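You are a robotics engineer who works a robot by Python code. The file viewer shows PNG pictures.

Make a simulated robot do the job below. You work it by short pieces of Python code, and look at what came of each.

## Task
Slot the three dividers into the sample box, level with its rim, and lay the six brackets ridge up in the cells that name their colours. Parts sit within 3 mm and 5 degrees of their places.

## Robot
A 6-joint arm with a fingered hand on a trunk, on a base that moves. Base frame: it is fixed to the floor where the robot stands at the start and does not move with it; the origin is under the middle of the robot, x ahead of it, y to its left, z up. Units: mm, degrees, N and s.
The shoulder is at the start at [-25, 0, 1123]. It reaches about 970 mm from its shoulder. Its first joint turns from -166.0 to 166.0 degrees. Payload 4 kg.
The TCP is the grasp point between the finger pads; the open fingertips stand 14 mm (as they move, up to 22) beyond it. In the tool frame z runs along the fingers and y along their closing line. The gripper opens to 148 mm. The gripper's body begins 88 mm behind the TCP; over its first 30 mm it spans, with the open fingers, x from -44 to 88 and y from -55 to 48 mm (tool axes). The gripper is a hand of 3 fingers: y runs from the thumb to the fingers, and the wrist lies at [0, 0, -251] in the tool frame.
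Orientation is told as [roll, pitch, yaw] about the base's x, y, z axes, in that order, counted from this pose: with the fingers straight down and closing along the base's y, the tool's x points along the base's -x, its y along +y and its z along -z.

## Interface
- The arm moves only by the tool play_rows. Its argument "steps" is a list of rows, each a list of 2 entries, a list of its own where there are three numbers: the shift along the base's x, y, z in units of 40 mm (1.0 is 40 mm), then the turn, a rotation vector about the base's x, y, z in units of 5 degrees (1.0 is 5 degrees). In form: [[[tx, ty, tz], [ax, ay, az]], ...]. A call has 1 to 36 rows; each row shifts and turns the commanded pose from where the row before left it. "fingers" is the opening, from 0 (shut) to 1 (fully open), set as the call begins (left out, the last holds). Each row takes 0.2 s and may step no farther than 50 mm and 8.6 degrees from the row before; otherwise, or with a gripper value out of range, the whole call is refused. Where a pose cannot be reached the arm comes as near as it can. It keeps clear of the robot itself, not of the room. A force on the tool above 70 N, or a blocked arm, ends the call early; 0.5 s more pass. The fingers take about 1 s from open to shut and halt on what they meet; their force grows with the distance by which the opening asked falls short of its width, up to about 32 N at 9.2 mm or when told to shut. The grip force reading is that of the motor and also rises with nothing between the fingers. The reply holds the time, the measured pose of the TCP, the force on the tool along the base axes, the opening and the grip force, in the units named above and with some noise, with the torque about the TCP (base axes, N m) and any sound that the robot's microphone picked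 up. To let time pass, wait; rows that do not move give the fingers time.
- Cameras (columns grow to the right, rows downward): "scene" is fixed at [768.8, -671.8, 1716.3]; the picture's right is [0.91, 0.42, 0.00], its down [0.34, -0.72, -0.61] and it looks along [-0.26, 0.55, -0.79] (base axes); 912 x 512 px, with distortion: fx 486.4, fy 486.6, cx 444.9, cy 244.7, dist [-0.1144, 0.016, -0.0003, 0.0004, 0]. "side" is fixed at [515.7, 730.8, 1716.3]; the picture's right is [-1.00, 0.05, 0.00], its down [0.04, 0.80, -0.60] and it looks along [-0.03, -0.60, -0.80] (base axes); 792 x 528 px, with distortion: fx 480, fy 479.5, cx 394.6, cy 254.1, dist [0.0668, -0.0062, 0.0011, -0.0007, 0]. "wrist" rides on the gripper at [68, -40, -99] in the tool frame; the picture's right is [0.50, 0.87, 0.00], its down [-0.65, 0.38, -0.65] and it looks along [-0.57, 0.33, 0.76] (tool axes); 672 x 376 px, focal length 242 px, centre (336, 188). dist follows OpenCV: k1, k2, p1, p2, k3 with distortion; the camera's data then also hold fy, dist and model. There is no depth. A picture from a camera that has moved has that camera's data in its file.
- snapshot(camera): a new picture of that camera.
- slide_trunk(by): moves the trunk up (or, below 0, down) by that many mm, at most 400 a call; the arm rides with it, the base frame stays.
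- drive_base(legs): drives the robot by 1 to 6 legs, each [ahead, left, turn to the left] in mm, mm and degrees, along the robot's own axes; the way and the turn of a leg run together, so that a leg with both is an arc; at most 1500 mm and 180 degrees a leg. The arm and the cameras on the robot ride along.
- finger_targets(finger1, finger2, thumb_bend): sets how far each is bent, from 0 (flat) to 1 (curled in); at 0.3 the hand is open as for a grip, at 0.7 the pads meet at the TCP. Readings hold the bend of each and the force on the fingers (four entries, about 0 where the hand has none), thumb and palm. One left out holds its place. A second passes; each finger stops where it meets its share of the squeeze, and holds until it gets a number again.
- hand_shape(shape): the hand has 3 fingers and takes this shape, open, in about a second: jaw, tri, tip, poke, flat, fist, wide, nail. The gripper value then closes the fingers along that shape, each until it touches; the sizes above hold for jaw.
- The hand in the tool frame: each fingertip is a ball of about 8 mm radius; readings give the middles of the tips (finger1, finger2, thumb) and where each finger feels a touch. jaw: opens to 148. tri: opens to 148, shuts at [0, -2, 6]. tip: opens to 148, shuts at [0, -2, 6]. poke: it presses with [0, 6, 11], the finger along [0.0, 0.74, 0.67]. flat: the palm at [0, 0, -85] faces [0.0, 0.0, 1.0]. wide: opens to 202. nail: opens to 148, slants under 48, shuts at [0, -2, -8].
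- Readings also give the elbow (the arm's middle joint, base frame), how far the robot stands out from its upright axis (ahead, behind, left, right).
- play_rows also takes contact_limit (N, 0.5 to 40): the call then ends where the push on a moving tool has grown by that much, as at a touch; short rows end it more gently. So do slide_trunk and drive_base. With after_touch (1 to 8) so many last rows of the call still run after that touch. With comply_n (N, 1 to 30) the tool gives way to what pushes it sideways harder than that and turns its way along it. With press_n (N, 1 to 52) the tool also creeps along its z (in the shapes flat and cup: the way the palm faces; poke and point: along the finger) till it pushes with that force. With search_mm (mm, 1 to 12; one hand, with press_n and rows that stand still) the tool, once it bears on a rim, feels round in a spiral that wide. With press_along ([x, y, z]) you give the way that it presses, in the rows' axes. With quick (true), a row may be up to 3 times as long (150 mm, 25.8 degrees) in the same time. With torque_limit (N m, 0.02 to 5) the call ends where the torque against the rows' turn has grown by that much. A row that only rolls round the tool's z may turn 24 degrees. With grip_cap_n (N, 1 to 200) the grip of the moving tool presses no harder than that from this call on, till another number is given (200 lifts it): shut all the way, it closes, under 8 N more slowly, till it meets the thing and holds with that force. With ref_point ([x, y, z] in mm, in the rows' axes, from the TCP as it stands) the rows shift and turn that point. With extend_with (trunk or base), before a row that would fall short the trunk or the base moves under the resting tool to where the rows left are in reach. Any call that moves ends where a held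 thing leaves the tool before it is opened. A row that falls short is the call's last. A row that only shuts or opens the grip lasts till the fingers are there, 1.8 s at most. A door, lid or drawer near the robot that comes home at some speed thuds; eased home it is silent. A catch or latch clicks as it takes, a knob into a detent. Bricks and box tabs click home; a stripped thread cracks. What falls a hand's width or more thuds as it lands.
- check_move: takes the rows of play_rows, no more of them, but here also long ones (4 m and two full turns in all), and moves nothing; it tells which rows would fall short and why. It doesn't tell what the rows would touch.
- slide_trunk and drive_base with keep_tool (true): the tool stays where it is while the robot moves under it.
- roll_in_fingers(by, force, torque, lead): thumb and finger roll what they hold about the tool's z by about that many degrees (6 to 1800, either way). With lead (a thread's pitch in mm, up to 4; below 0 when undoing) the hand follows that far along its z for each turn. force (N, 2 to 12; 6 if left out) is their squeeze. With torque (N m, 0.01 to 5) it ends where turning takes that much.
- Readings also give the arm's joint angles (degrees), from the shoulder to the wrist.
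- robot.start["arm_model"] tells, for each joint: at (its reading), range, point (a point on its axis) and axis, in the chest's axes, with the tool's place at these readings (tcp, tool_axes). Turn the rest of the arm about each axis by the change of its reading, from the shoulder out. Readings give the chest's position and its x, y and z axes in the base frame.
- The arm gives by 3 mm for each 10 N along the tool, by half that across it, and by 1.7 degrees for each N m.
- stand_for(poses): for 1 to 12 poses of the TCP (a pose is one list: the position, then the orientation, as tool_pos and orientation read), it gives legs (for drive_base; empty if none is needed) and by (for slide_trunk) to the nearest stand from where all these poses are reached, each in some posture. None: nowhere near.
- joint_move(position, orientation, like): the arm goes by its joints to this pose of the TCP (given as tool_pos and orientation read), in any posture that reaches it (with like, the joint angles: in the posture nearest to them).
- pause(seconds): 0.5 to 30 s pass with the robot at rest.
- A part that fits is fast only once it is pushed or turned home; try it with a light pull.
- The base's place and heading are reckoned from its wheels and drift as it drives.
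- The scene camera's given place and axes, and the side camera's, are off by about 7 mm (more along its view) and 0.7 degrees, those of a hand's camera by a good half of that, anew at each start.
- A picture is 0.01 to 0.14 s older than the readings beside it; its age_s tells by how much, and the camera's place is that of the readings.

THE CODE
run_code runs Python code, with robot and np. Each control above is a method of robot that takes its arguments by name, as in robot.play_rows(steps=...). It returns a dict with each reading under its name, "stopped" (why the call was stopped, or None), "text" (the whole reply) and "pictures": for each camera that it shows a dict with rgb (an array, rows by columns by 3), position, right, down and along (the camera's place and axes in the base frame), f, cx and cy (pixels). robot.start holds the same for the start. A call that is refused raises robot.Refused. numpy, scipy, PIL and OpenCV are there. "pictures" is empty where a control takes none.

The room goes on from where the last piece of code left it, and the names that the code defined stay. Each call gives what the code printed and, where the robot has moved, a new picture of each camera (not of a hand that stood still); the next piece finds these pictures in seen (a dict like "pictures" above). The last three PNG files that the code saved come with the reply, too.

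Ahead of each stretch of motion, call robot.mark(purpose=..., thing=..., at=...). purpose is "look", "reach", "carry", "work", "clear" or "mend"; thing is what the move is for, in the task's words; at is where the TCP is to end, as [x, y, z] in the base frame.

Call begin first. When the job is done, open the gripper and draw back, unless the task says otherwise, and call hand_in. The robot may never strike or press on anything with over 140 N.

Request:
begin()

```text
The code runs in /workdir/runs/start0.
time_s: 0.0
tool_pos: [301.1, -282.4, 1121.3]
orientation: [0.0, -0.2, 0.0]
contact_force: [0.3, 0.2, -0.7]
ft_torque: [-0.03, 0.0, 0.02]
grip_width: 147.9
finger_force: 0.1
shape: jaw
bend: [0.3, 0.3, 0.3]
finger forces: [0.0, 0.1, 0.0, 0.0, 0.0, 0.0]
fingertips: [[71.7, 41.0, 6.3], [-71.3, 40.7, 6.0], [-0.2, -82.0, 6.5]]
joint angles: [44.4, 4.5, 0.0, 105.1, 6.0, 65.0, -136.7]
elbow: [71.2, -45.5, 1481.4]
trunk travel left (down, up): [-273.0, 44.0]
robot x, y, heading: [0.1, -4.9, 0.1]
stands out: [384.0, 279.0, 350.0, 374.0]
chest position: [-56.2, 1.0, 1127.2]
chest axes: [[0.9909, 0.0, -0.1346], [0.0, 1.0, 0.0], [0.1346, 0.0, 0.9909]]
at 0 s; pictures: scene, wrist, side
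```

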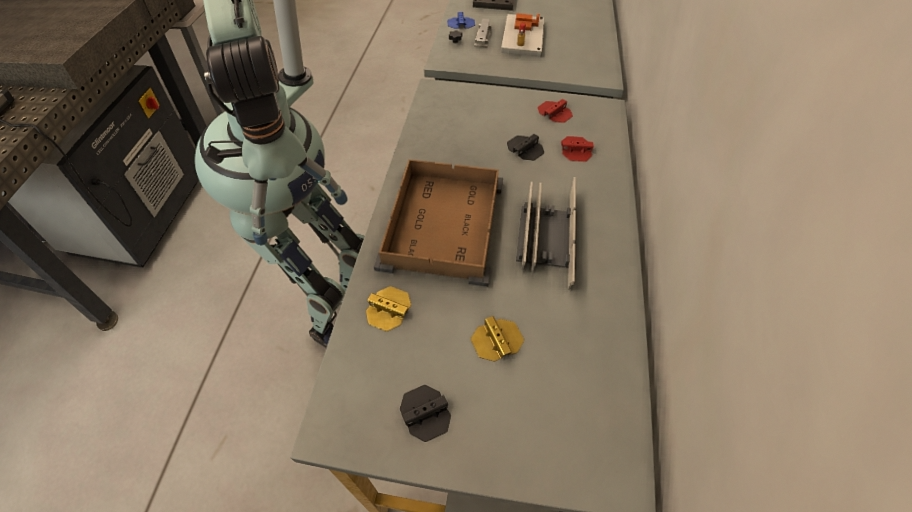

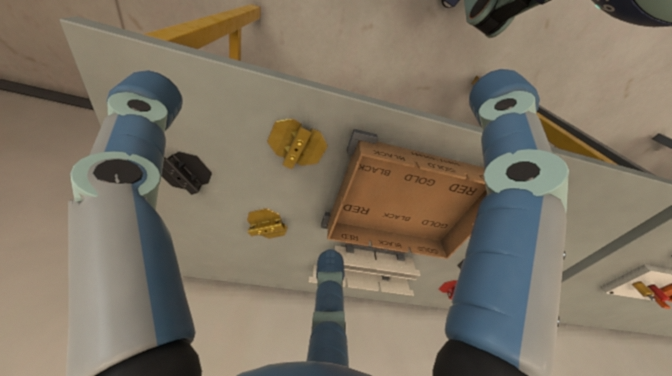

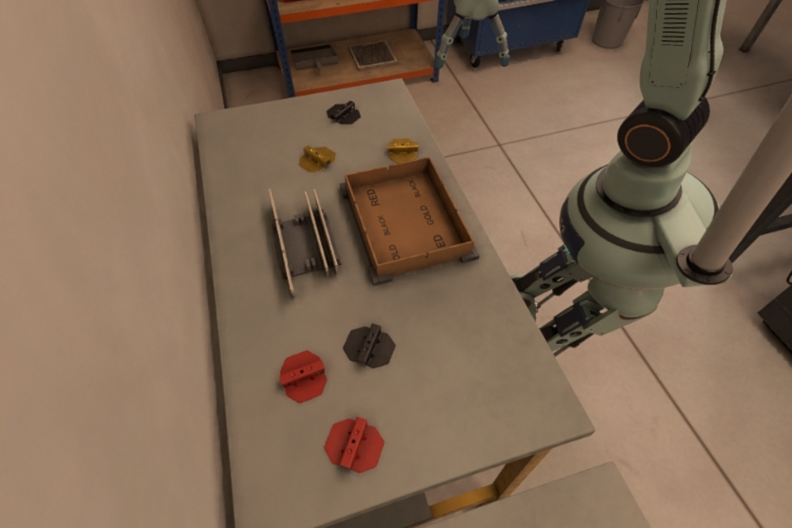

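```python
import cv2, json
from PIL import Image
S=robot.start
print({k:(v if k not in('pictures','text') else '') for k,v in S.items()})
for k,p in S['pictures'].items():
    print(k,{a:(b if a!='rgb' else b.shape) for a,b in p.items()})
def crop(p,box,sc,name):
    im=Image.fromarray(p['rgb'] if isinstance(p,dict) else p).crop(box)
    im=im.resize((int(im.width*sc),int(im.height*sc)),Image.BICUBIC); im.save(name); return im
P0=S['pictures']
crop(P0['scene'],(360,140,600,310),5,'a.png')
crop(P0['side'],(250,140,490,310),5,'b.png')
crop(P0['wrist'],(290,110,520,310),5,'c.png')
```

```text
{'stopped': None, 'text': '', 'time_s': 0.0, 'tool_pos': [301.1, -282.4, 1121.3], 'orientation': [0.0, -0.2, 0.0], 'contact_force': [0.3, 0.2, -0.7], 'ft_torque': [-0.03, 0.0, 0.02], 'grip_width': 147.9, 'finger_force': 0.1, 'shape': 'jaw', 'bend': [0.3, 0.3, 0.3], 'finger forces': [0.0, 0.1, 0.0, 0.0, 0.0, 0.0], 'fingertips': [[71.7, 41.0, 6.3], [-71.3, 40.7, 6.0], [-0.2, -82.0, 6.5]], 'joint angles': [44.4, 4.5, 0.0, 105.1, 6.0, 65.0, -136.7], 'elbow': [71.2, -45.5, 1481.4], 'trunk travel left (down, up)': [-273.0, 44.0], 'robot x, y, heading': [0.1, -4.9, 0.1], 'stands out': [384.0, 279.0, 350.0, 374.0], 'chest position': [-56.2, 1.0, 1127.2], 'chest axes': [[0.9909, 0.0, -0.1346], [0.0, 1.0, 0.0], [0.1346, 0.0, 0.9909]], 'pictures': '', 'arm_model': {'at': [44.37, 4.49, 0.0, 105.08, 5.99, 64.98, -136.66], 'range': [[-164.0, 164.0], [-84.0, 118.0], [0.0, 0.0], [2.0, 147.0], [-164.0, 164.0], [-115.0, 115.0], [-172.0, 172.0]], 'point': [[30.0, 0.0, -167.5], [30.0, 0.0, 0.0], [36.3, -6.1, 112.0], [78.0, -47.0, 370.3], [161.6, -128.8, 369.1], [319.9, -283.6, 290.4], [329.4, -283.6, 221.0]], 'axis': [[0.0, 0.0, -1.0], [0.6993, 0.7148, 0.0], [0.0, 0.0, 0.0], [0.6993, 0.7148, 0.0], [0.6735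, -0.6589, -0.3349], [0.7205, 0.6865, 0.0983], [0.1353, 0.0, -0.9908]], 'slides': [False, False, False, False, False, False, False], 'tcp': [353.8, -283.6, 42.0], 'tool_axes': [[-0.9908, -0.0002, -0.1353], [-0.0002, 1.0, -0.0001], [0.1353, 0.0, -0.9908]]}}
scene {'position': array([ 768.8, -671.8, 1716.3]), 'right': array([0.9055, 0.4243, 0.    ]), 'down': array([ 0.3369, -0.7191, -0.6078]), 'along': array([-0.2579,  0.5504, -0.7941]), 'f': 486.4, 'cx': 444.9, 'cy': 244.7, 'fy': 486.6, 'dist': array([-0.1144,  0.016 , -0.0003,  0.0004,  0.    ]), 'model': 'radial', 'age_s': 0.043, 'rgb': (512, 912, 3)}
wrist {'position': array([ 233.3, -323. , 1219.6]), 'right': array([-5.008e-01,  8.656e-01,  3.000e-04]), 'down': array([0.6554, 0.3789, 0.6534]), 'along': array([ 0.5654,  0.3274, -0.7571]), 'f': 242.5, 'cx': 336.0, 'cy': 188.0, 'age_s': 0.049, 'rgb': (376, 672, 3)}
side {'position': array([ 515.7,  730.8, 1716.3]), 'right': array([-0.9988,  0.0499,  0.    ]), 'down': array([ 0.04  ,  0.8001, -0.5985]), 'along': array([-0.0299, -0.5977, -0.8011]), 'f': 480.0, 'cx': 394.6, 'cy': 254.1, 'fy': 479.5, 'dist': array([ 0.0668, -0.0062,  0.0011, -0.0007,  0.    ]), 'model': 'radial', 'age_s': 0.033, 'rgb': (528, 792, 3)}
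at 0 s; pictures: a.png, b.png, c.png
```

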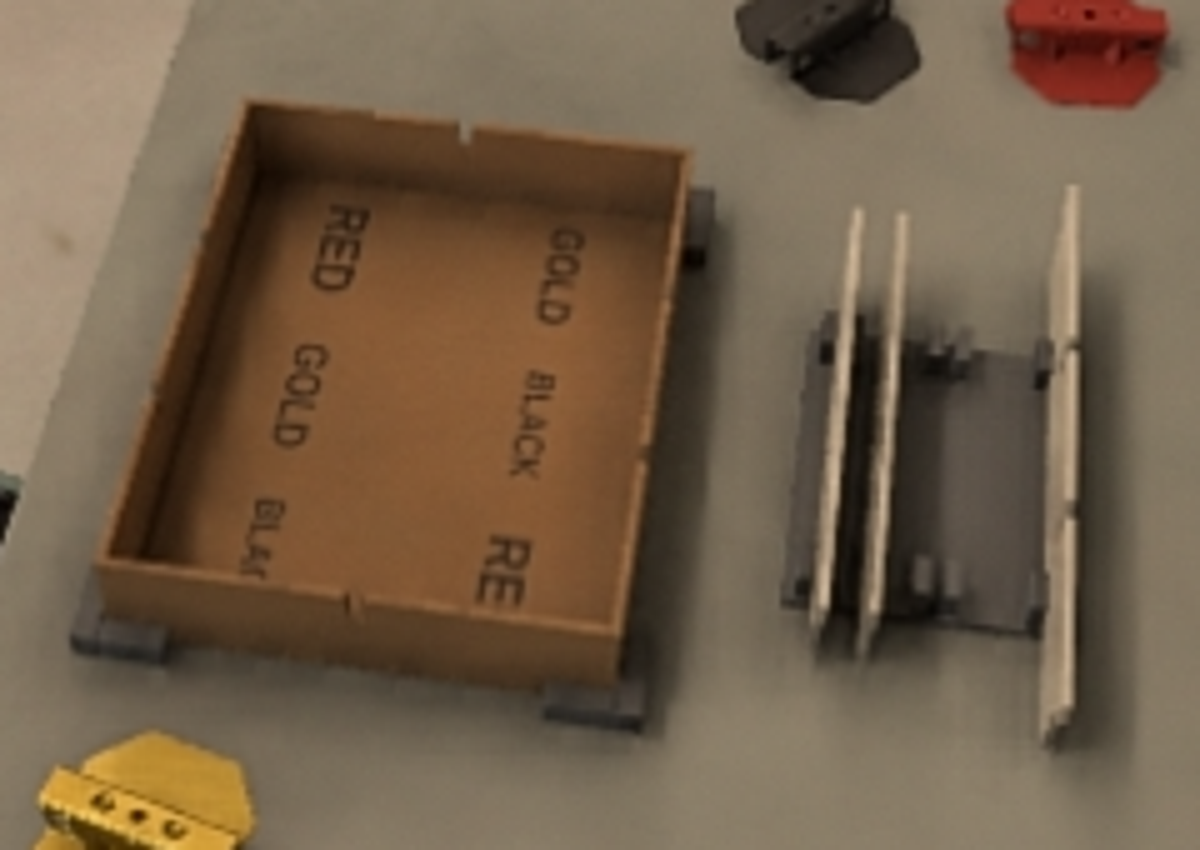

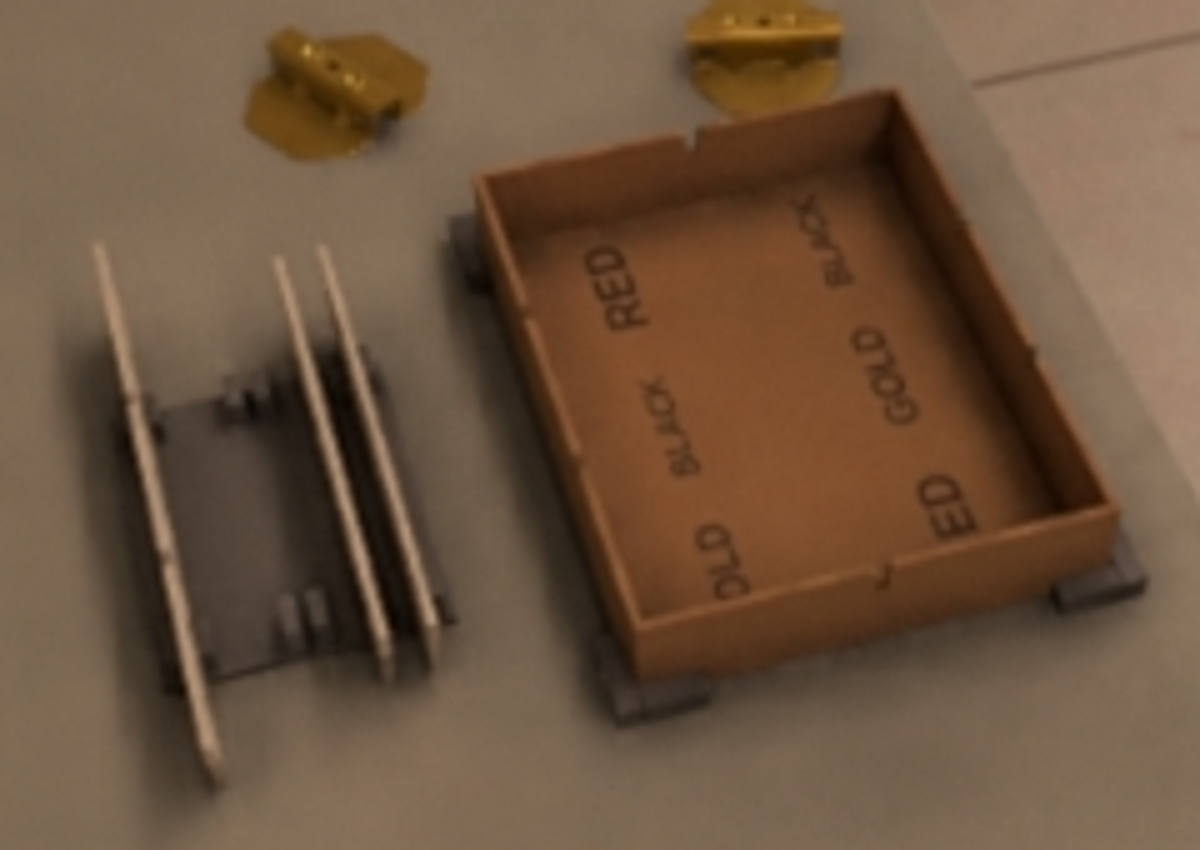

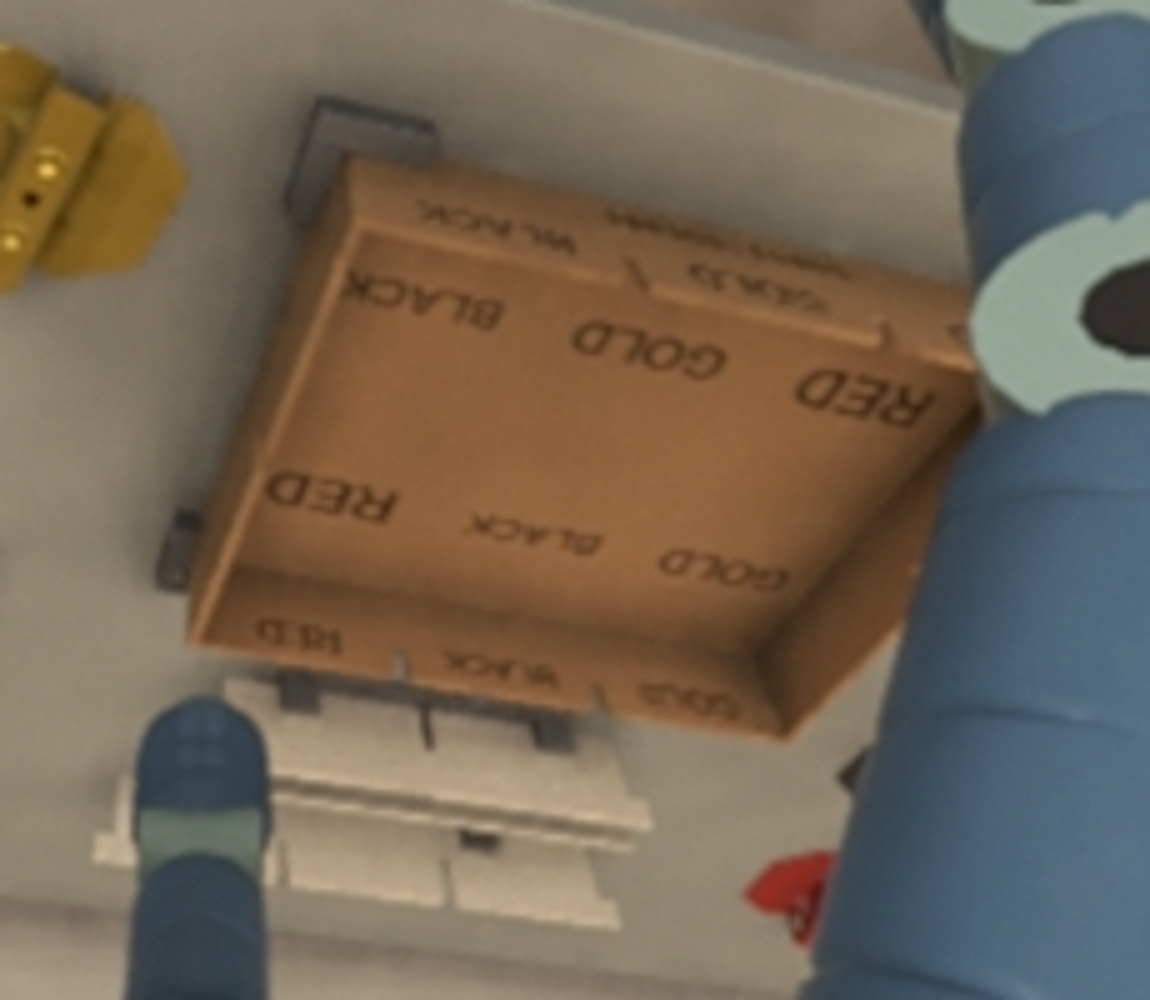

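```python
def snap(cam,n=8):
    ims=[];ps=[]
    for i in range(n):
        r=robot.snapshot(camera=cam); p=r['pictures'][cam]; ims.append(p['rgb'].astype(np.float32)); ps.append(p)
    q=dict(ps[-1]); q['f32']=np.mean(ims,0); q['rgb']=np.clip(q['f32']+.5,0,255).astype(np.uint8)
    for k in('position','right','down','along'): q[k]=np.mean([p[k] for p in ps],0)
    return q
A0={c:snap(c,12) for c in('scene','side','wrist')}
def KD(p):
    K=np.array([[p['f'],0,p['cx']],[0,p.get('fy',p['f']),p['cy']],[0,0,1.]]);D=np.array(p.get('dist',np.zeros(5)),float);return K,D
def Rm(p):
    R=np.array([p['right'],p['down'],p['along']],float);u,s,v=np.linalg.svd(R);return u@v
def proj(p,X):
    X=np.atleast_2d(np.array(X,float));K,D=KD(p);R=Rm(p)
    c=(X-p['position'])@R.T
    return cv2.projectPoints(c,np.zeros(3),np.zeros(3),K,D)[0].reshape(-1,2)
def ray(p,uv):
    K,D=KD(p);n=cv2.undistortPointsIter(np.array(uv,float).reshape(-1,1,2),K,D,None,None,(3,50,1e-9)).reshape(-1,2)
    d=np.c_[n,np.ones(len(n))]@Rm(p);return d/np.linalg.norm(d,axis=1,keepdims=True)
def onz(p,uv,z):
    d=ray(p,uv);t=(z-p['position'][2])/d[:,2];return p['position']+d*t[:,None]
def tri(obs):
    A=np.zeros((3,3));b=np.zeros(3)
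    for p,uv in obs:
        d=ray(p,uv)[0];M=np.eye(3)-np.outer(d,d);A+=M;b+=M@p['position']
    X=np.linalg.solve(A,b);return X,[np.round(proj(p,X)[0]-uv,1) for p,uv in obs]
def cv(box,sc,u,v): return np.array([box[0]+(u+.5)/sc-.5,box[1]+(v+.5)/sc-.5])
np.set_printoptions(precision=1,suppress=True,linewidth=150)
a=lambda u,v:(A0['scene'],cv((360,140),5,u,v)); b=lambda u,v:(A0['side'],cv((250,140),5,u,v)); c=lambda u,v:(A0['wrist'],cv((290,110),5,u,v))
for n,o in dict(nearleft=[a(246,101),b(1118,508)],farleft=[a(693,150),b(636,630)],farright=[a(619,631),b(476,177)],nearright=[a(100,562),b(895,88)],
  long_l=[a(1073,186),b(210,755)],long_r=[a(1066,708),b(98,244)],s1l=[a(858,209),b(431,628)],s1r=[a(822,612),b(323,246)],s2l=[a(902,214),b(383,645)],s2r=[a(873,612),b(279,258)]).items():
    print(n,tri(o))
print(tri([a(619,631),b(476,177),c(190,642)]),tri([a(100,562),b(895,88),c(353,226)]),tri([a(693,150),b(636,630),c(787,742)]))
crop(A0['scene'],(500,165,600,305),8,'a.png')
crop(A0['side'],(255,175,355,305),8,'b.png')
crop(A0['wrist'],(300,230,430,305),9,'c.png')
```

```text
nearleft (array([312.7,  94.3, 899.1]), [array([0.3, 0.1]), array([ 0.3, -0.1])])
farleft (array([523.9, 151.7, 902.7]), [array([-0.1, -0. ]), array([-0.1,  0. ])])
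farright (array([ 595.7, -122.1,  900. ]), [array([-1.1, -0.3]), array([-1. ,  0.2])])
nearright (array([ 385.6, -179.3,  896.4]), [array([-0.3, -0.1]), array([-0.3,  0.1])])
long_l (array([696.1, 205.4, 904.2]), [array([-0.6, -0.1]), array([-0.7,  0.1])])
long_r (array([772.8, -83.3, 902.4]), [array([-1.8, -0.3]), array([-1.6,  0.1])])
s1l (array([608.9, 147.1, 903.6]), [array([-0.1, -0. ]), array([-0.1,  0. ])])
s1r (array([667.6, -78.5, 900.7]), [array([-1.5, -0.3]), array([-1.3,  0.2])])
s2l (array([628.6, 154. , 902.6]), [array([-0.1, -0. ]), array([-0.1,  0. ])])
s2r (array([687.2, -70.5, 902. ]), [array([-1.3, -0.3]), array([-1.2,  0.2])])
(array([ 597.6, -126.2,  900.7]), [array([-1.1,  1.3]), array([-1.7, -1.2]), array([ 2.6, -0.3])]) (array([ 389. , -182.4,  898.5]), [array([0.3, 0.9]), array([-1.7, -1.3]), array([ 3.8, -1.8])]) (array([525.7, 148.9, 901.2]), [array([0.2, 1.4]), array([-1. , -0.7]), array([2.3, 0.2])])
at 0 s; pictures: a.png, b.png, c.png
```

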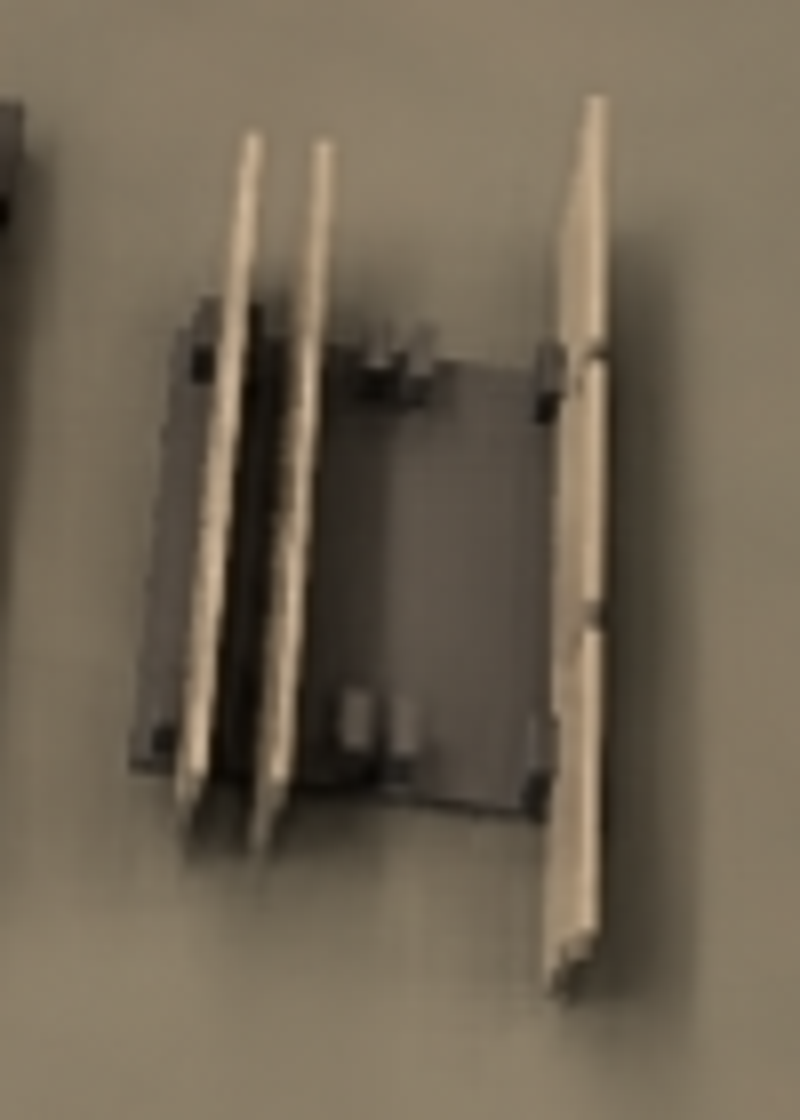

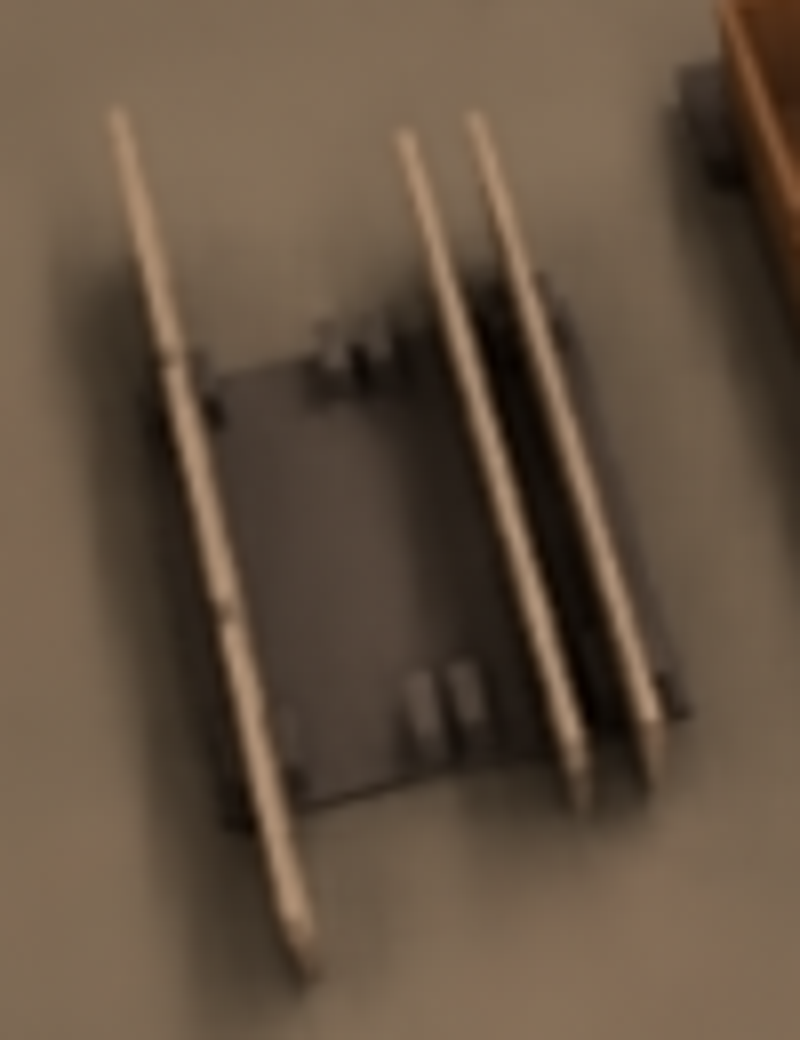

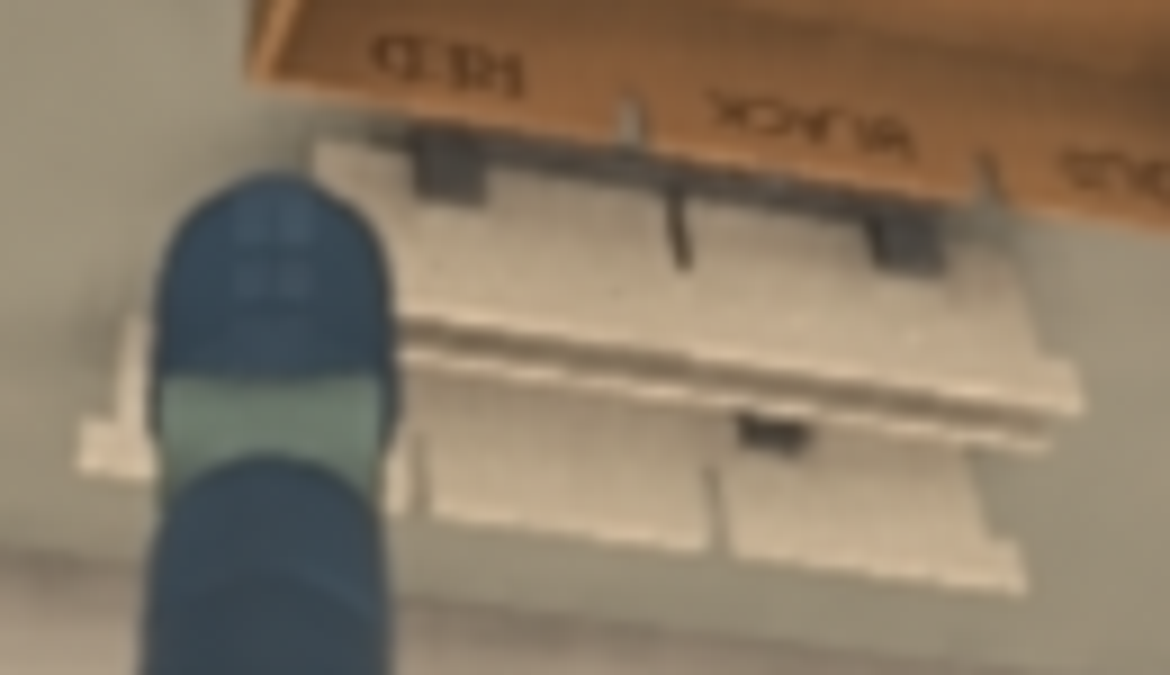

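```python
def sheet(items,name,sc=8,cols=3,gamma=1.0):
    tiles=[]
    for p,(u,v),h in items:
        im=Image.fromarray((255*(p['rgb']/255.)**gamma).astype(np.uint8)).crop((u-h,v-h,u+h,v+h)).resize((2*h*sc,2*h*sc),Image.BICUBIC);tiles.append(im)
    w=tiles[0].width;rows=(len(tiles)+cols-1)//cols
    o=Image.new('RGB',(w*cols,w*rows))
    for i,t in enumerate(tiles):o.paste(t,((i%cols)*w,(i//cols)*w))
    o.save(name)
sc_=A0['scene'];sd_=A0['side']
sheet([(sc_,c_,32) for c_ in[(388,308),(497,338),(425,412),(525,147),(577,148),(555,111)]],'a.png',sc=7,gamma=.7)
sheet([(sd_,c_,32) for c_ in[(403,150),(317,158),(344,113),(369,346),(303,376),(354,445)]],'b.png',sc=7,gamma=.7)
sheet([(A0['wrist'],c_,34) for c_ in[(297,143),(267,223),(186,172)]],'c.png',sc=7,gamma=.7)
for n,o in dict(t1=[(sc_,(292,458)),(sd_,(402,79))],t2=[(sc_,(421,79)),(sd_,(594,431))]).items(): print(n,tri(o))
```

```text
t1 (array([ 432.3, -602.3,  835.3]), [array([-3.7, -1.5]), array([-2.1,  0.9])])
t2 (array([150. , 483.4, 846.8]), [array([1.2, 0.7]), array([ 2.4, -0.8])])
at 0 s; pictures: a.png, b.png, c.png
```

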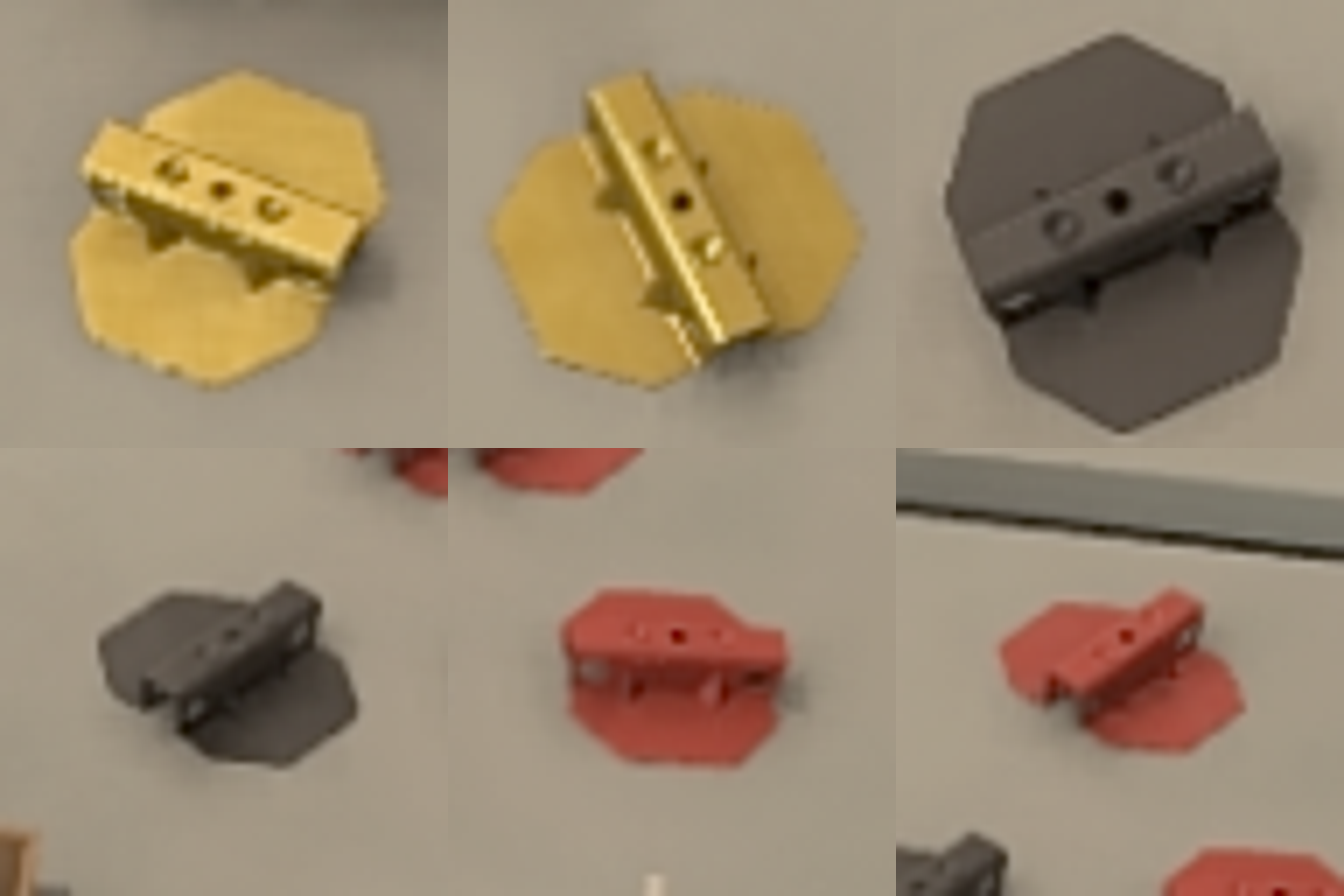

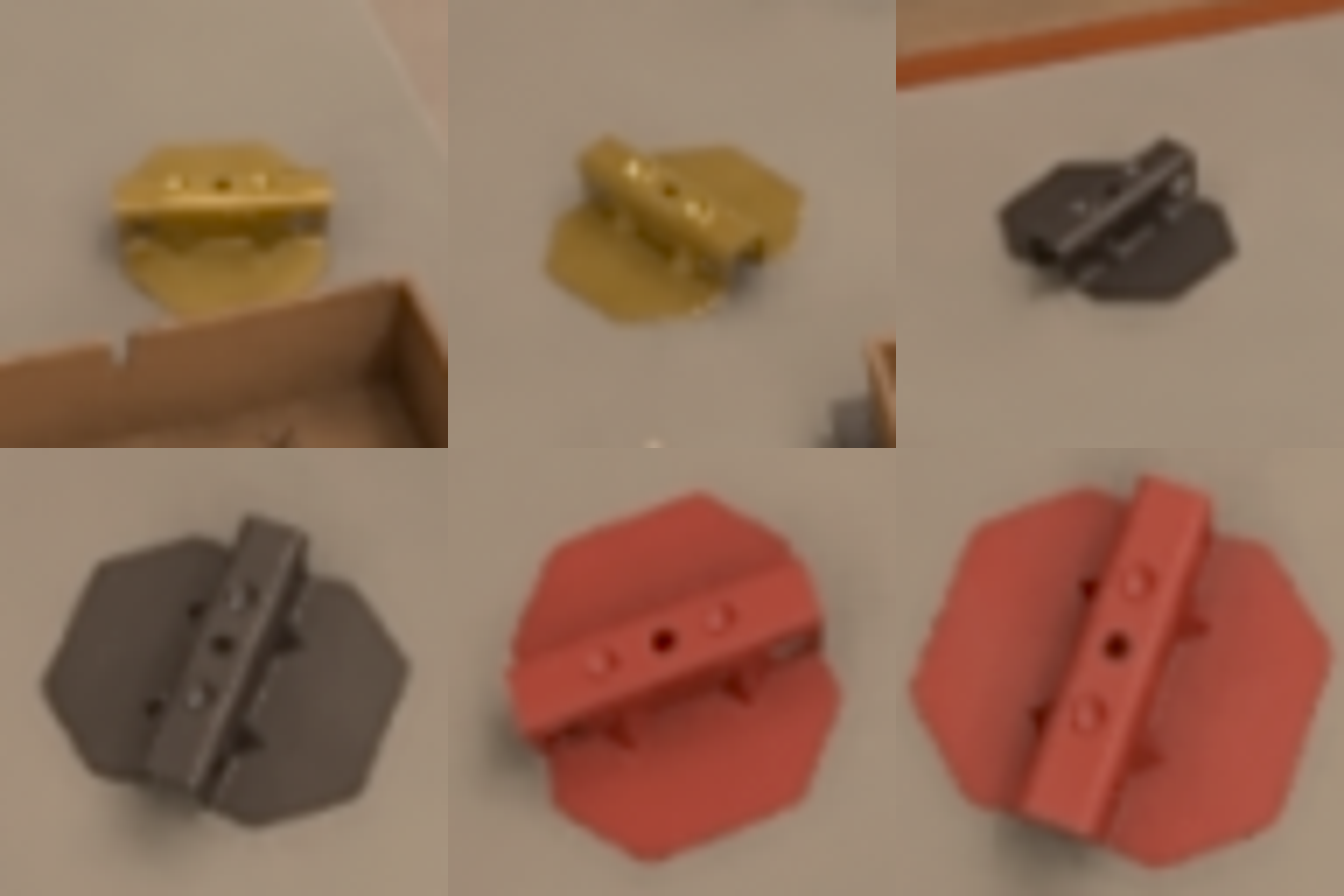

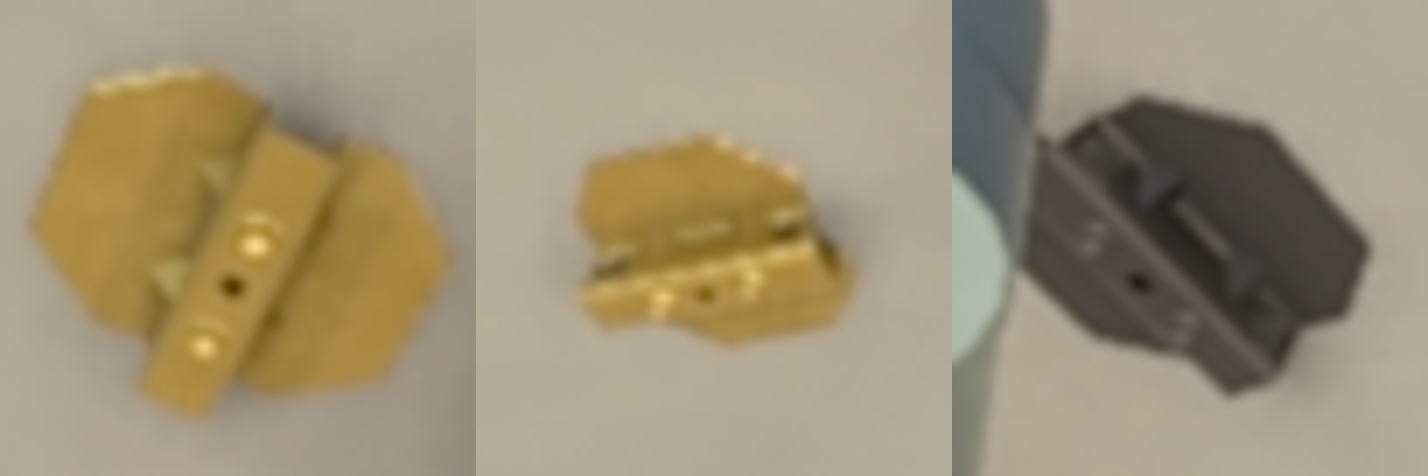

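```python
cs=[(388,308),(497,338),(425,412),(525,147),(577,148),(555,111)]
cd=[(403,150),(317,158),(344,113),(369,346),(303,376),(354,445)]
cw=[(297,143),(267,223),(186,172)]
def sh(cl,h,sc,u,v):
    w=2*h*sc;i=int(v//w)*3+int(u//w);return cv((cl[i][0]-h,cl[i][1]-h),sc,u%w,v%w)
SA=lambda u,v:sh(cs,32,7,u,v);SB=lambda u,v:sh(cd,32,7,u,v);SW=lambda u,v:sh(cw,34,7,u,v)
names=['gold1','gold2','black1','black2','red1','red2']
hs=[(221,189),(682,201),(1118,201),(232,636),(678,636),(1127,636)]
hd=[(222,185),(670,189),(1112,190),(222,643),(663,641),(1116,646)]
hw=[(233,287),(706,294),(1139,282)]
for i,n in enumerate(names):
    print(n,tri([(sc_,SA(*hs[i])),(sd_,SB(*hd[i]))]), tri([(sc_,SA(*hs[i])),(sd_,SB(*hd[i])),(A0['wrist'],SW(*hw[i]))]) if i<3 else '')
# plate corners red1
print('plate',tri([(sc_,SA(600,590)),(sd_,SB(803,800))]),tri([(sc_,SA(740,767)),(sd_,SB(555,548))]),tri([(sc_,SA(625,763)),(sd_,SB(700,492))]))
print('plate g2',tri([(sc_,SA(655,388)),(sd_,SB(725,146))]),tri([(sc_,SA(862,235)),(sd_,SB(546,265))]))
for pts,z in [([(975,527),(1090,487),(1270,545),(1334,655),(1280,820),(1160,868),(965,800),(910,690)],843),([(1145,476),(1213,497),(1098,838),(1027,815)],862)]:
    X=onz(sd_,[SB(*q) for q in pts],z);print(X, np.linalg.norm(X-np.roll(X,1,0),axis=1))
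for pose in [[734,61,900,0,0,15+90],[734,61,900,0,0,15-90],[734,61,960,0,0,15-90],[650,40,900,0,0,15-90],[560,-500,850,0,0,0],[550,400,850,0,0,0]]:
    print(pose, robot.stand_for(poses=[pose])['text'])
```

```text
gold1 (array([ 447.4, -266.1,  866.9]), [array([-1. , -0.4]), array([-0.8,  0.3])]) (array([ 449.9, -269. ,  869.4]), [array([-0.7,  0.6]), array([-1.8, -1.2]), array([ 3.1, -1.3])])
gold2 (array([ 675. , -239.5,  870.1]), [array([-2.1, -0.5]), array([-1.6,  0.2])]) (array([ 676.2, -242.7,  871.9]), [array([-2. ,  0.6]), array([-2.1, -1.1]), array([ 2.1, -0.5])])
black1 (array([ 610. , -428.6,  866.2]), [array([-2.3, -0.7]), array([-1.4,  0.4])]) (array([ 611.5, -430.5,  870.5]), [array([-2.1, -0.2]), array([-2.1, -1.3]), array([ 3. , -1.3])])
black2 (array([544.1, 309.9, 875.5]), [array([0.4, 0.1]), array([ 0.6, -0.1])]) 
red1 (array([668.5, 364.1, 877.4]), [array([0.1, 0. ]), array([ 0.1, -0. ])]) 
red2 (array([571.6, 491.7, 878.5]), [array([0.6, 0.1]), array([ 1.1, -0.3])]) 
plate (array([631.9, 401.1, 858.1]), [array([0.3, 0. ]), array([ 0.5, -0.1])]) (array([705.1, 326.9, 856.9]), [array([-0.6, -0.1]), array([-0.8,  0.1])]) (array([666.1, 311.7, 855.6]), [array([-0.2, -0. ]), array([-0.3,  0.1])])
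plate g2 (array([ 672.9, -286.2,  847.9]), [array([-9.2, -2.5]), array([-6.7,  1. ])]) (array([ 722.6, -219.7,  852.9]), [array([-2.3, -0.5]), array([-1.8,  0.2])])
[[611.8 451.1 843. ]
 [582.7 442.7 843. ]
 [536.9 459.6 843. ]
 [521.7 486.9 843. ]
 [536.  524.  843. ]
 [565.  533.  843. ]
 [612.1 515.4 843. ]
 [626.5 489.4 843. ]] [41.1 30.3 48.8 31.3 39.8 30.3 50.3 29.7]
[[567.5 447.  862. ]
 [550.5 453.1 862. ]
 [578.4 530.1 862. ]
 [595.2 524.2 862. ]] [82.1 18.1 82.  17.8]
[734, 61, 900, 0, 0, 105] legs: [[225.0, 0.0, 0.0]]
by: -100.0
[734, 61, 900, 0, 0, -75] legs: [[225.0, 0.0, 0.0]]
by: -100.0
[734, 61, 960, 0, 0, -75] legs: [[225.0, 75.0, 0.0]]
by: -100.0
[650, 40, 900, 0, 0, -75] legs: [[150.0, 0.0, 0.0]]
by: 0.0
[560, -500, 850, 0, 0, 0] legs: [[150.0, -150.0, 0.0]]
by: 0.0
[550, 400, 850, 0, 0, 0] legs: [[75.0, 150.0, 0.0]]
by: 0.0
at 0 s; pictures: scene, wrist, side
```

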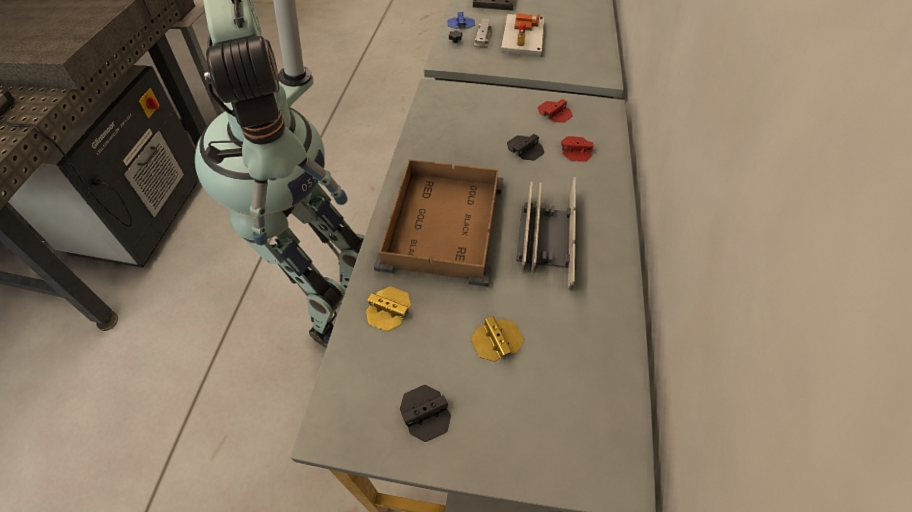

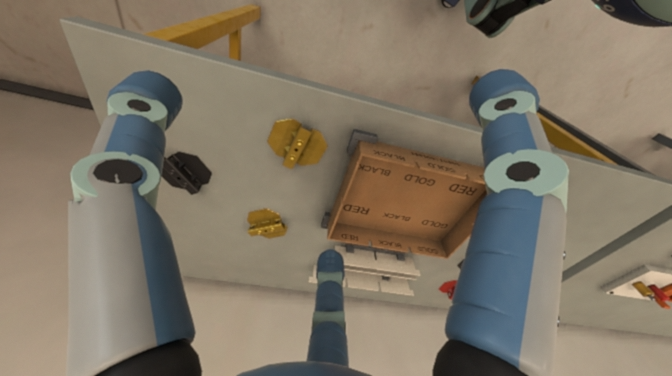

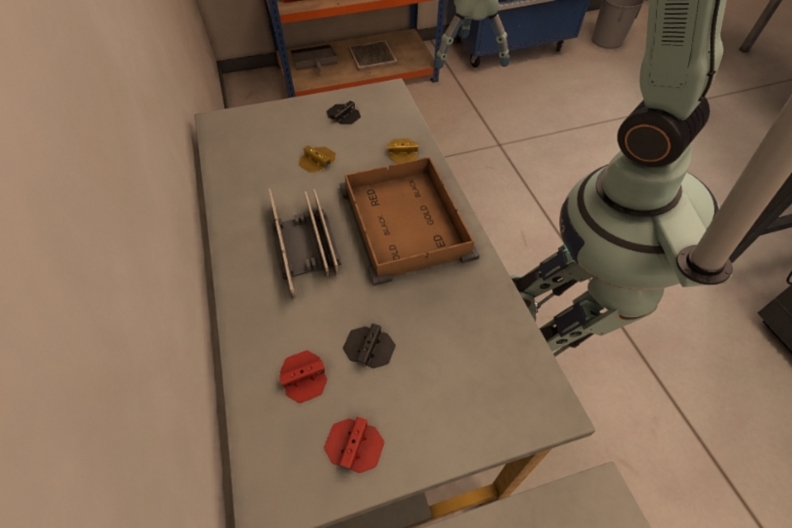

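```python
from scipy.spatial.transform import Rotation as Ro
R0=np.diag([-1.,1,-1])
def RT(o): return Ro.from_euler('xyz',o,degrees=True).as_matrix()@R0
def OR(R): return Ro.from_matrix(R@R0).as_euler('xyz',degrees=True)
last=robot.snapshot(camera='wrist')
print({k:v for k,v in last.items() if k not in('pictures','text')})
def longrows(p0,R_0,p1,R_1):
    rv=Ro.from_matrix(R_1@R_0.T).as_rotvec(degrees=True)
    return [[list((np.array(p1)-p0)/40),list(rv/5)]]
p0=np.array(S['tool_pos']);Rs=RT(S['orientation'])
for pose in [[734,61,900,0,0,15-90],[680,61,900,0,0,15-90],[650,40,900,0,0,15-90],[600,40,900,0,0,15-90],[600,40,900,0,0,15+90],[550,40,900,0,0,15+90]]:
    r=robot.check_move(steps=longrows(p0,Rs,pose[:3],RT(pose[3:])));print(pose,r['text'])
crop(A0['scene'],(170,0,410,360),3.5,'a.png');crop(A0['side'],(480,0,792,380),3.3,'b.png')
```

```text
{'stopped': None, 'taken': ''}
[734, 61, 900, 0, 0, -75] would fall short: row 1 (row 1: the arm is stretched; short by 53.0 mm and 6.0 degrees; no clear posture reaches the last pose from here; it does with the base 100.0 mm ahead and 0.0 to the left; it does with the tool turned by [8.0, -29.0, 0.0] degrees about the base axes; with extend_with the robot looks for a place from which the rows are in reach)
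fingertips at the last pose, as now bent (base frame): [[756.0, 139.0, 894.0], [792.0, 2.0, 894.0], [655.0, 39.0, 894.0]]
[680, 61, 900, 0, 0, -75] every row is in reach
fingertips at the last pose, as now bent (base frame): [[702.0, 139.0, 894.0], [738.0, 2.0, 894.0], [601.0, 39.0, 894.0]]
[650, 40, 900, 0, 0, -75] every row is in reach
fingertips at the last pose, as now bent (base frame): [[672.0, 118.0, 894.0], [708.0, -19.0, 894.0], [571.0, 18.0, 894.0]]
[600, 40, 900, 0, 0, -75] every row is in reach
fingertips at the last pose, as now bent (base frame): [[622.0, 118.0, 894.0], [658.0, -19.0, 894.0], [521.0, 18.0, 894.0]]
[600, 40, 900, 0, 0, 105] would fall short: row 1 (row 1: joint 6 at its end (1 is at the shoulder); short by 112.0 mm and 25.0 degrees; another posture of the arm reaches the last pose; with extend_with the robot looks for a place from which the rows are in reach)
fingertips at the last pose, as now bent (base frame): [[579.0, -40.0, 894.0], [542.0, 97.0, 894.0], [680.0, 60.0, 894.0]]
[550, 40, 900, 0, 0, 105] would fall short: row 1 (row 1: joint 6 at its end (1 is at the shoulder); short by 105.0 mm and 25.0 degrees; another posture of the arm reaches the last pose; with extend_with the robot looks for a place from which the rows are in reach)
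fingertips at the last pose, as now bent (base frame): [[529.0, -40.0, 894.0], [492.0, 97.0, 894.0], [630.0, 60.0, 894.0]]
at 0 s; pictures: scene, wrist, side, a.png, b.png
```

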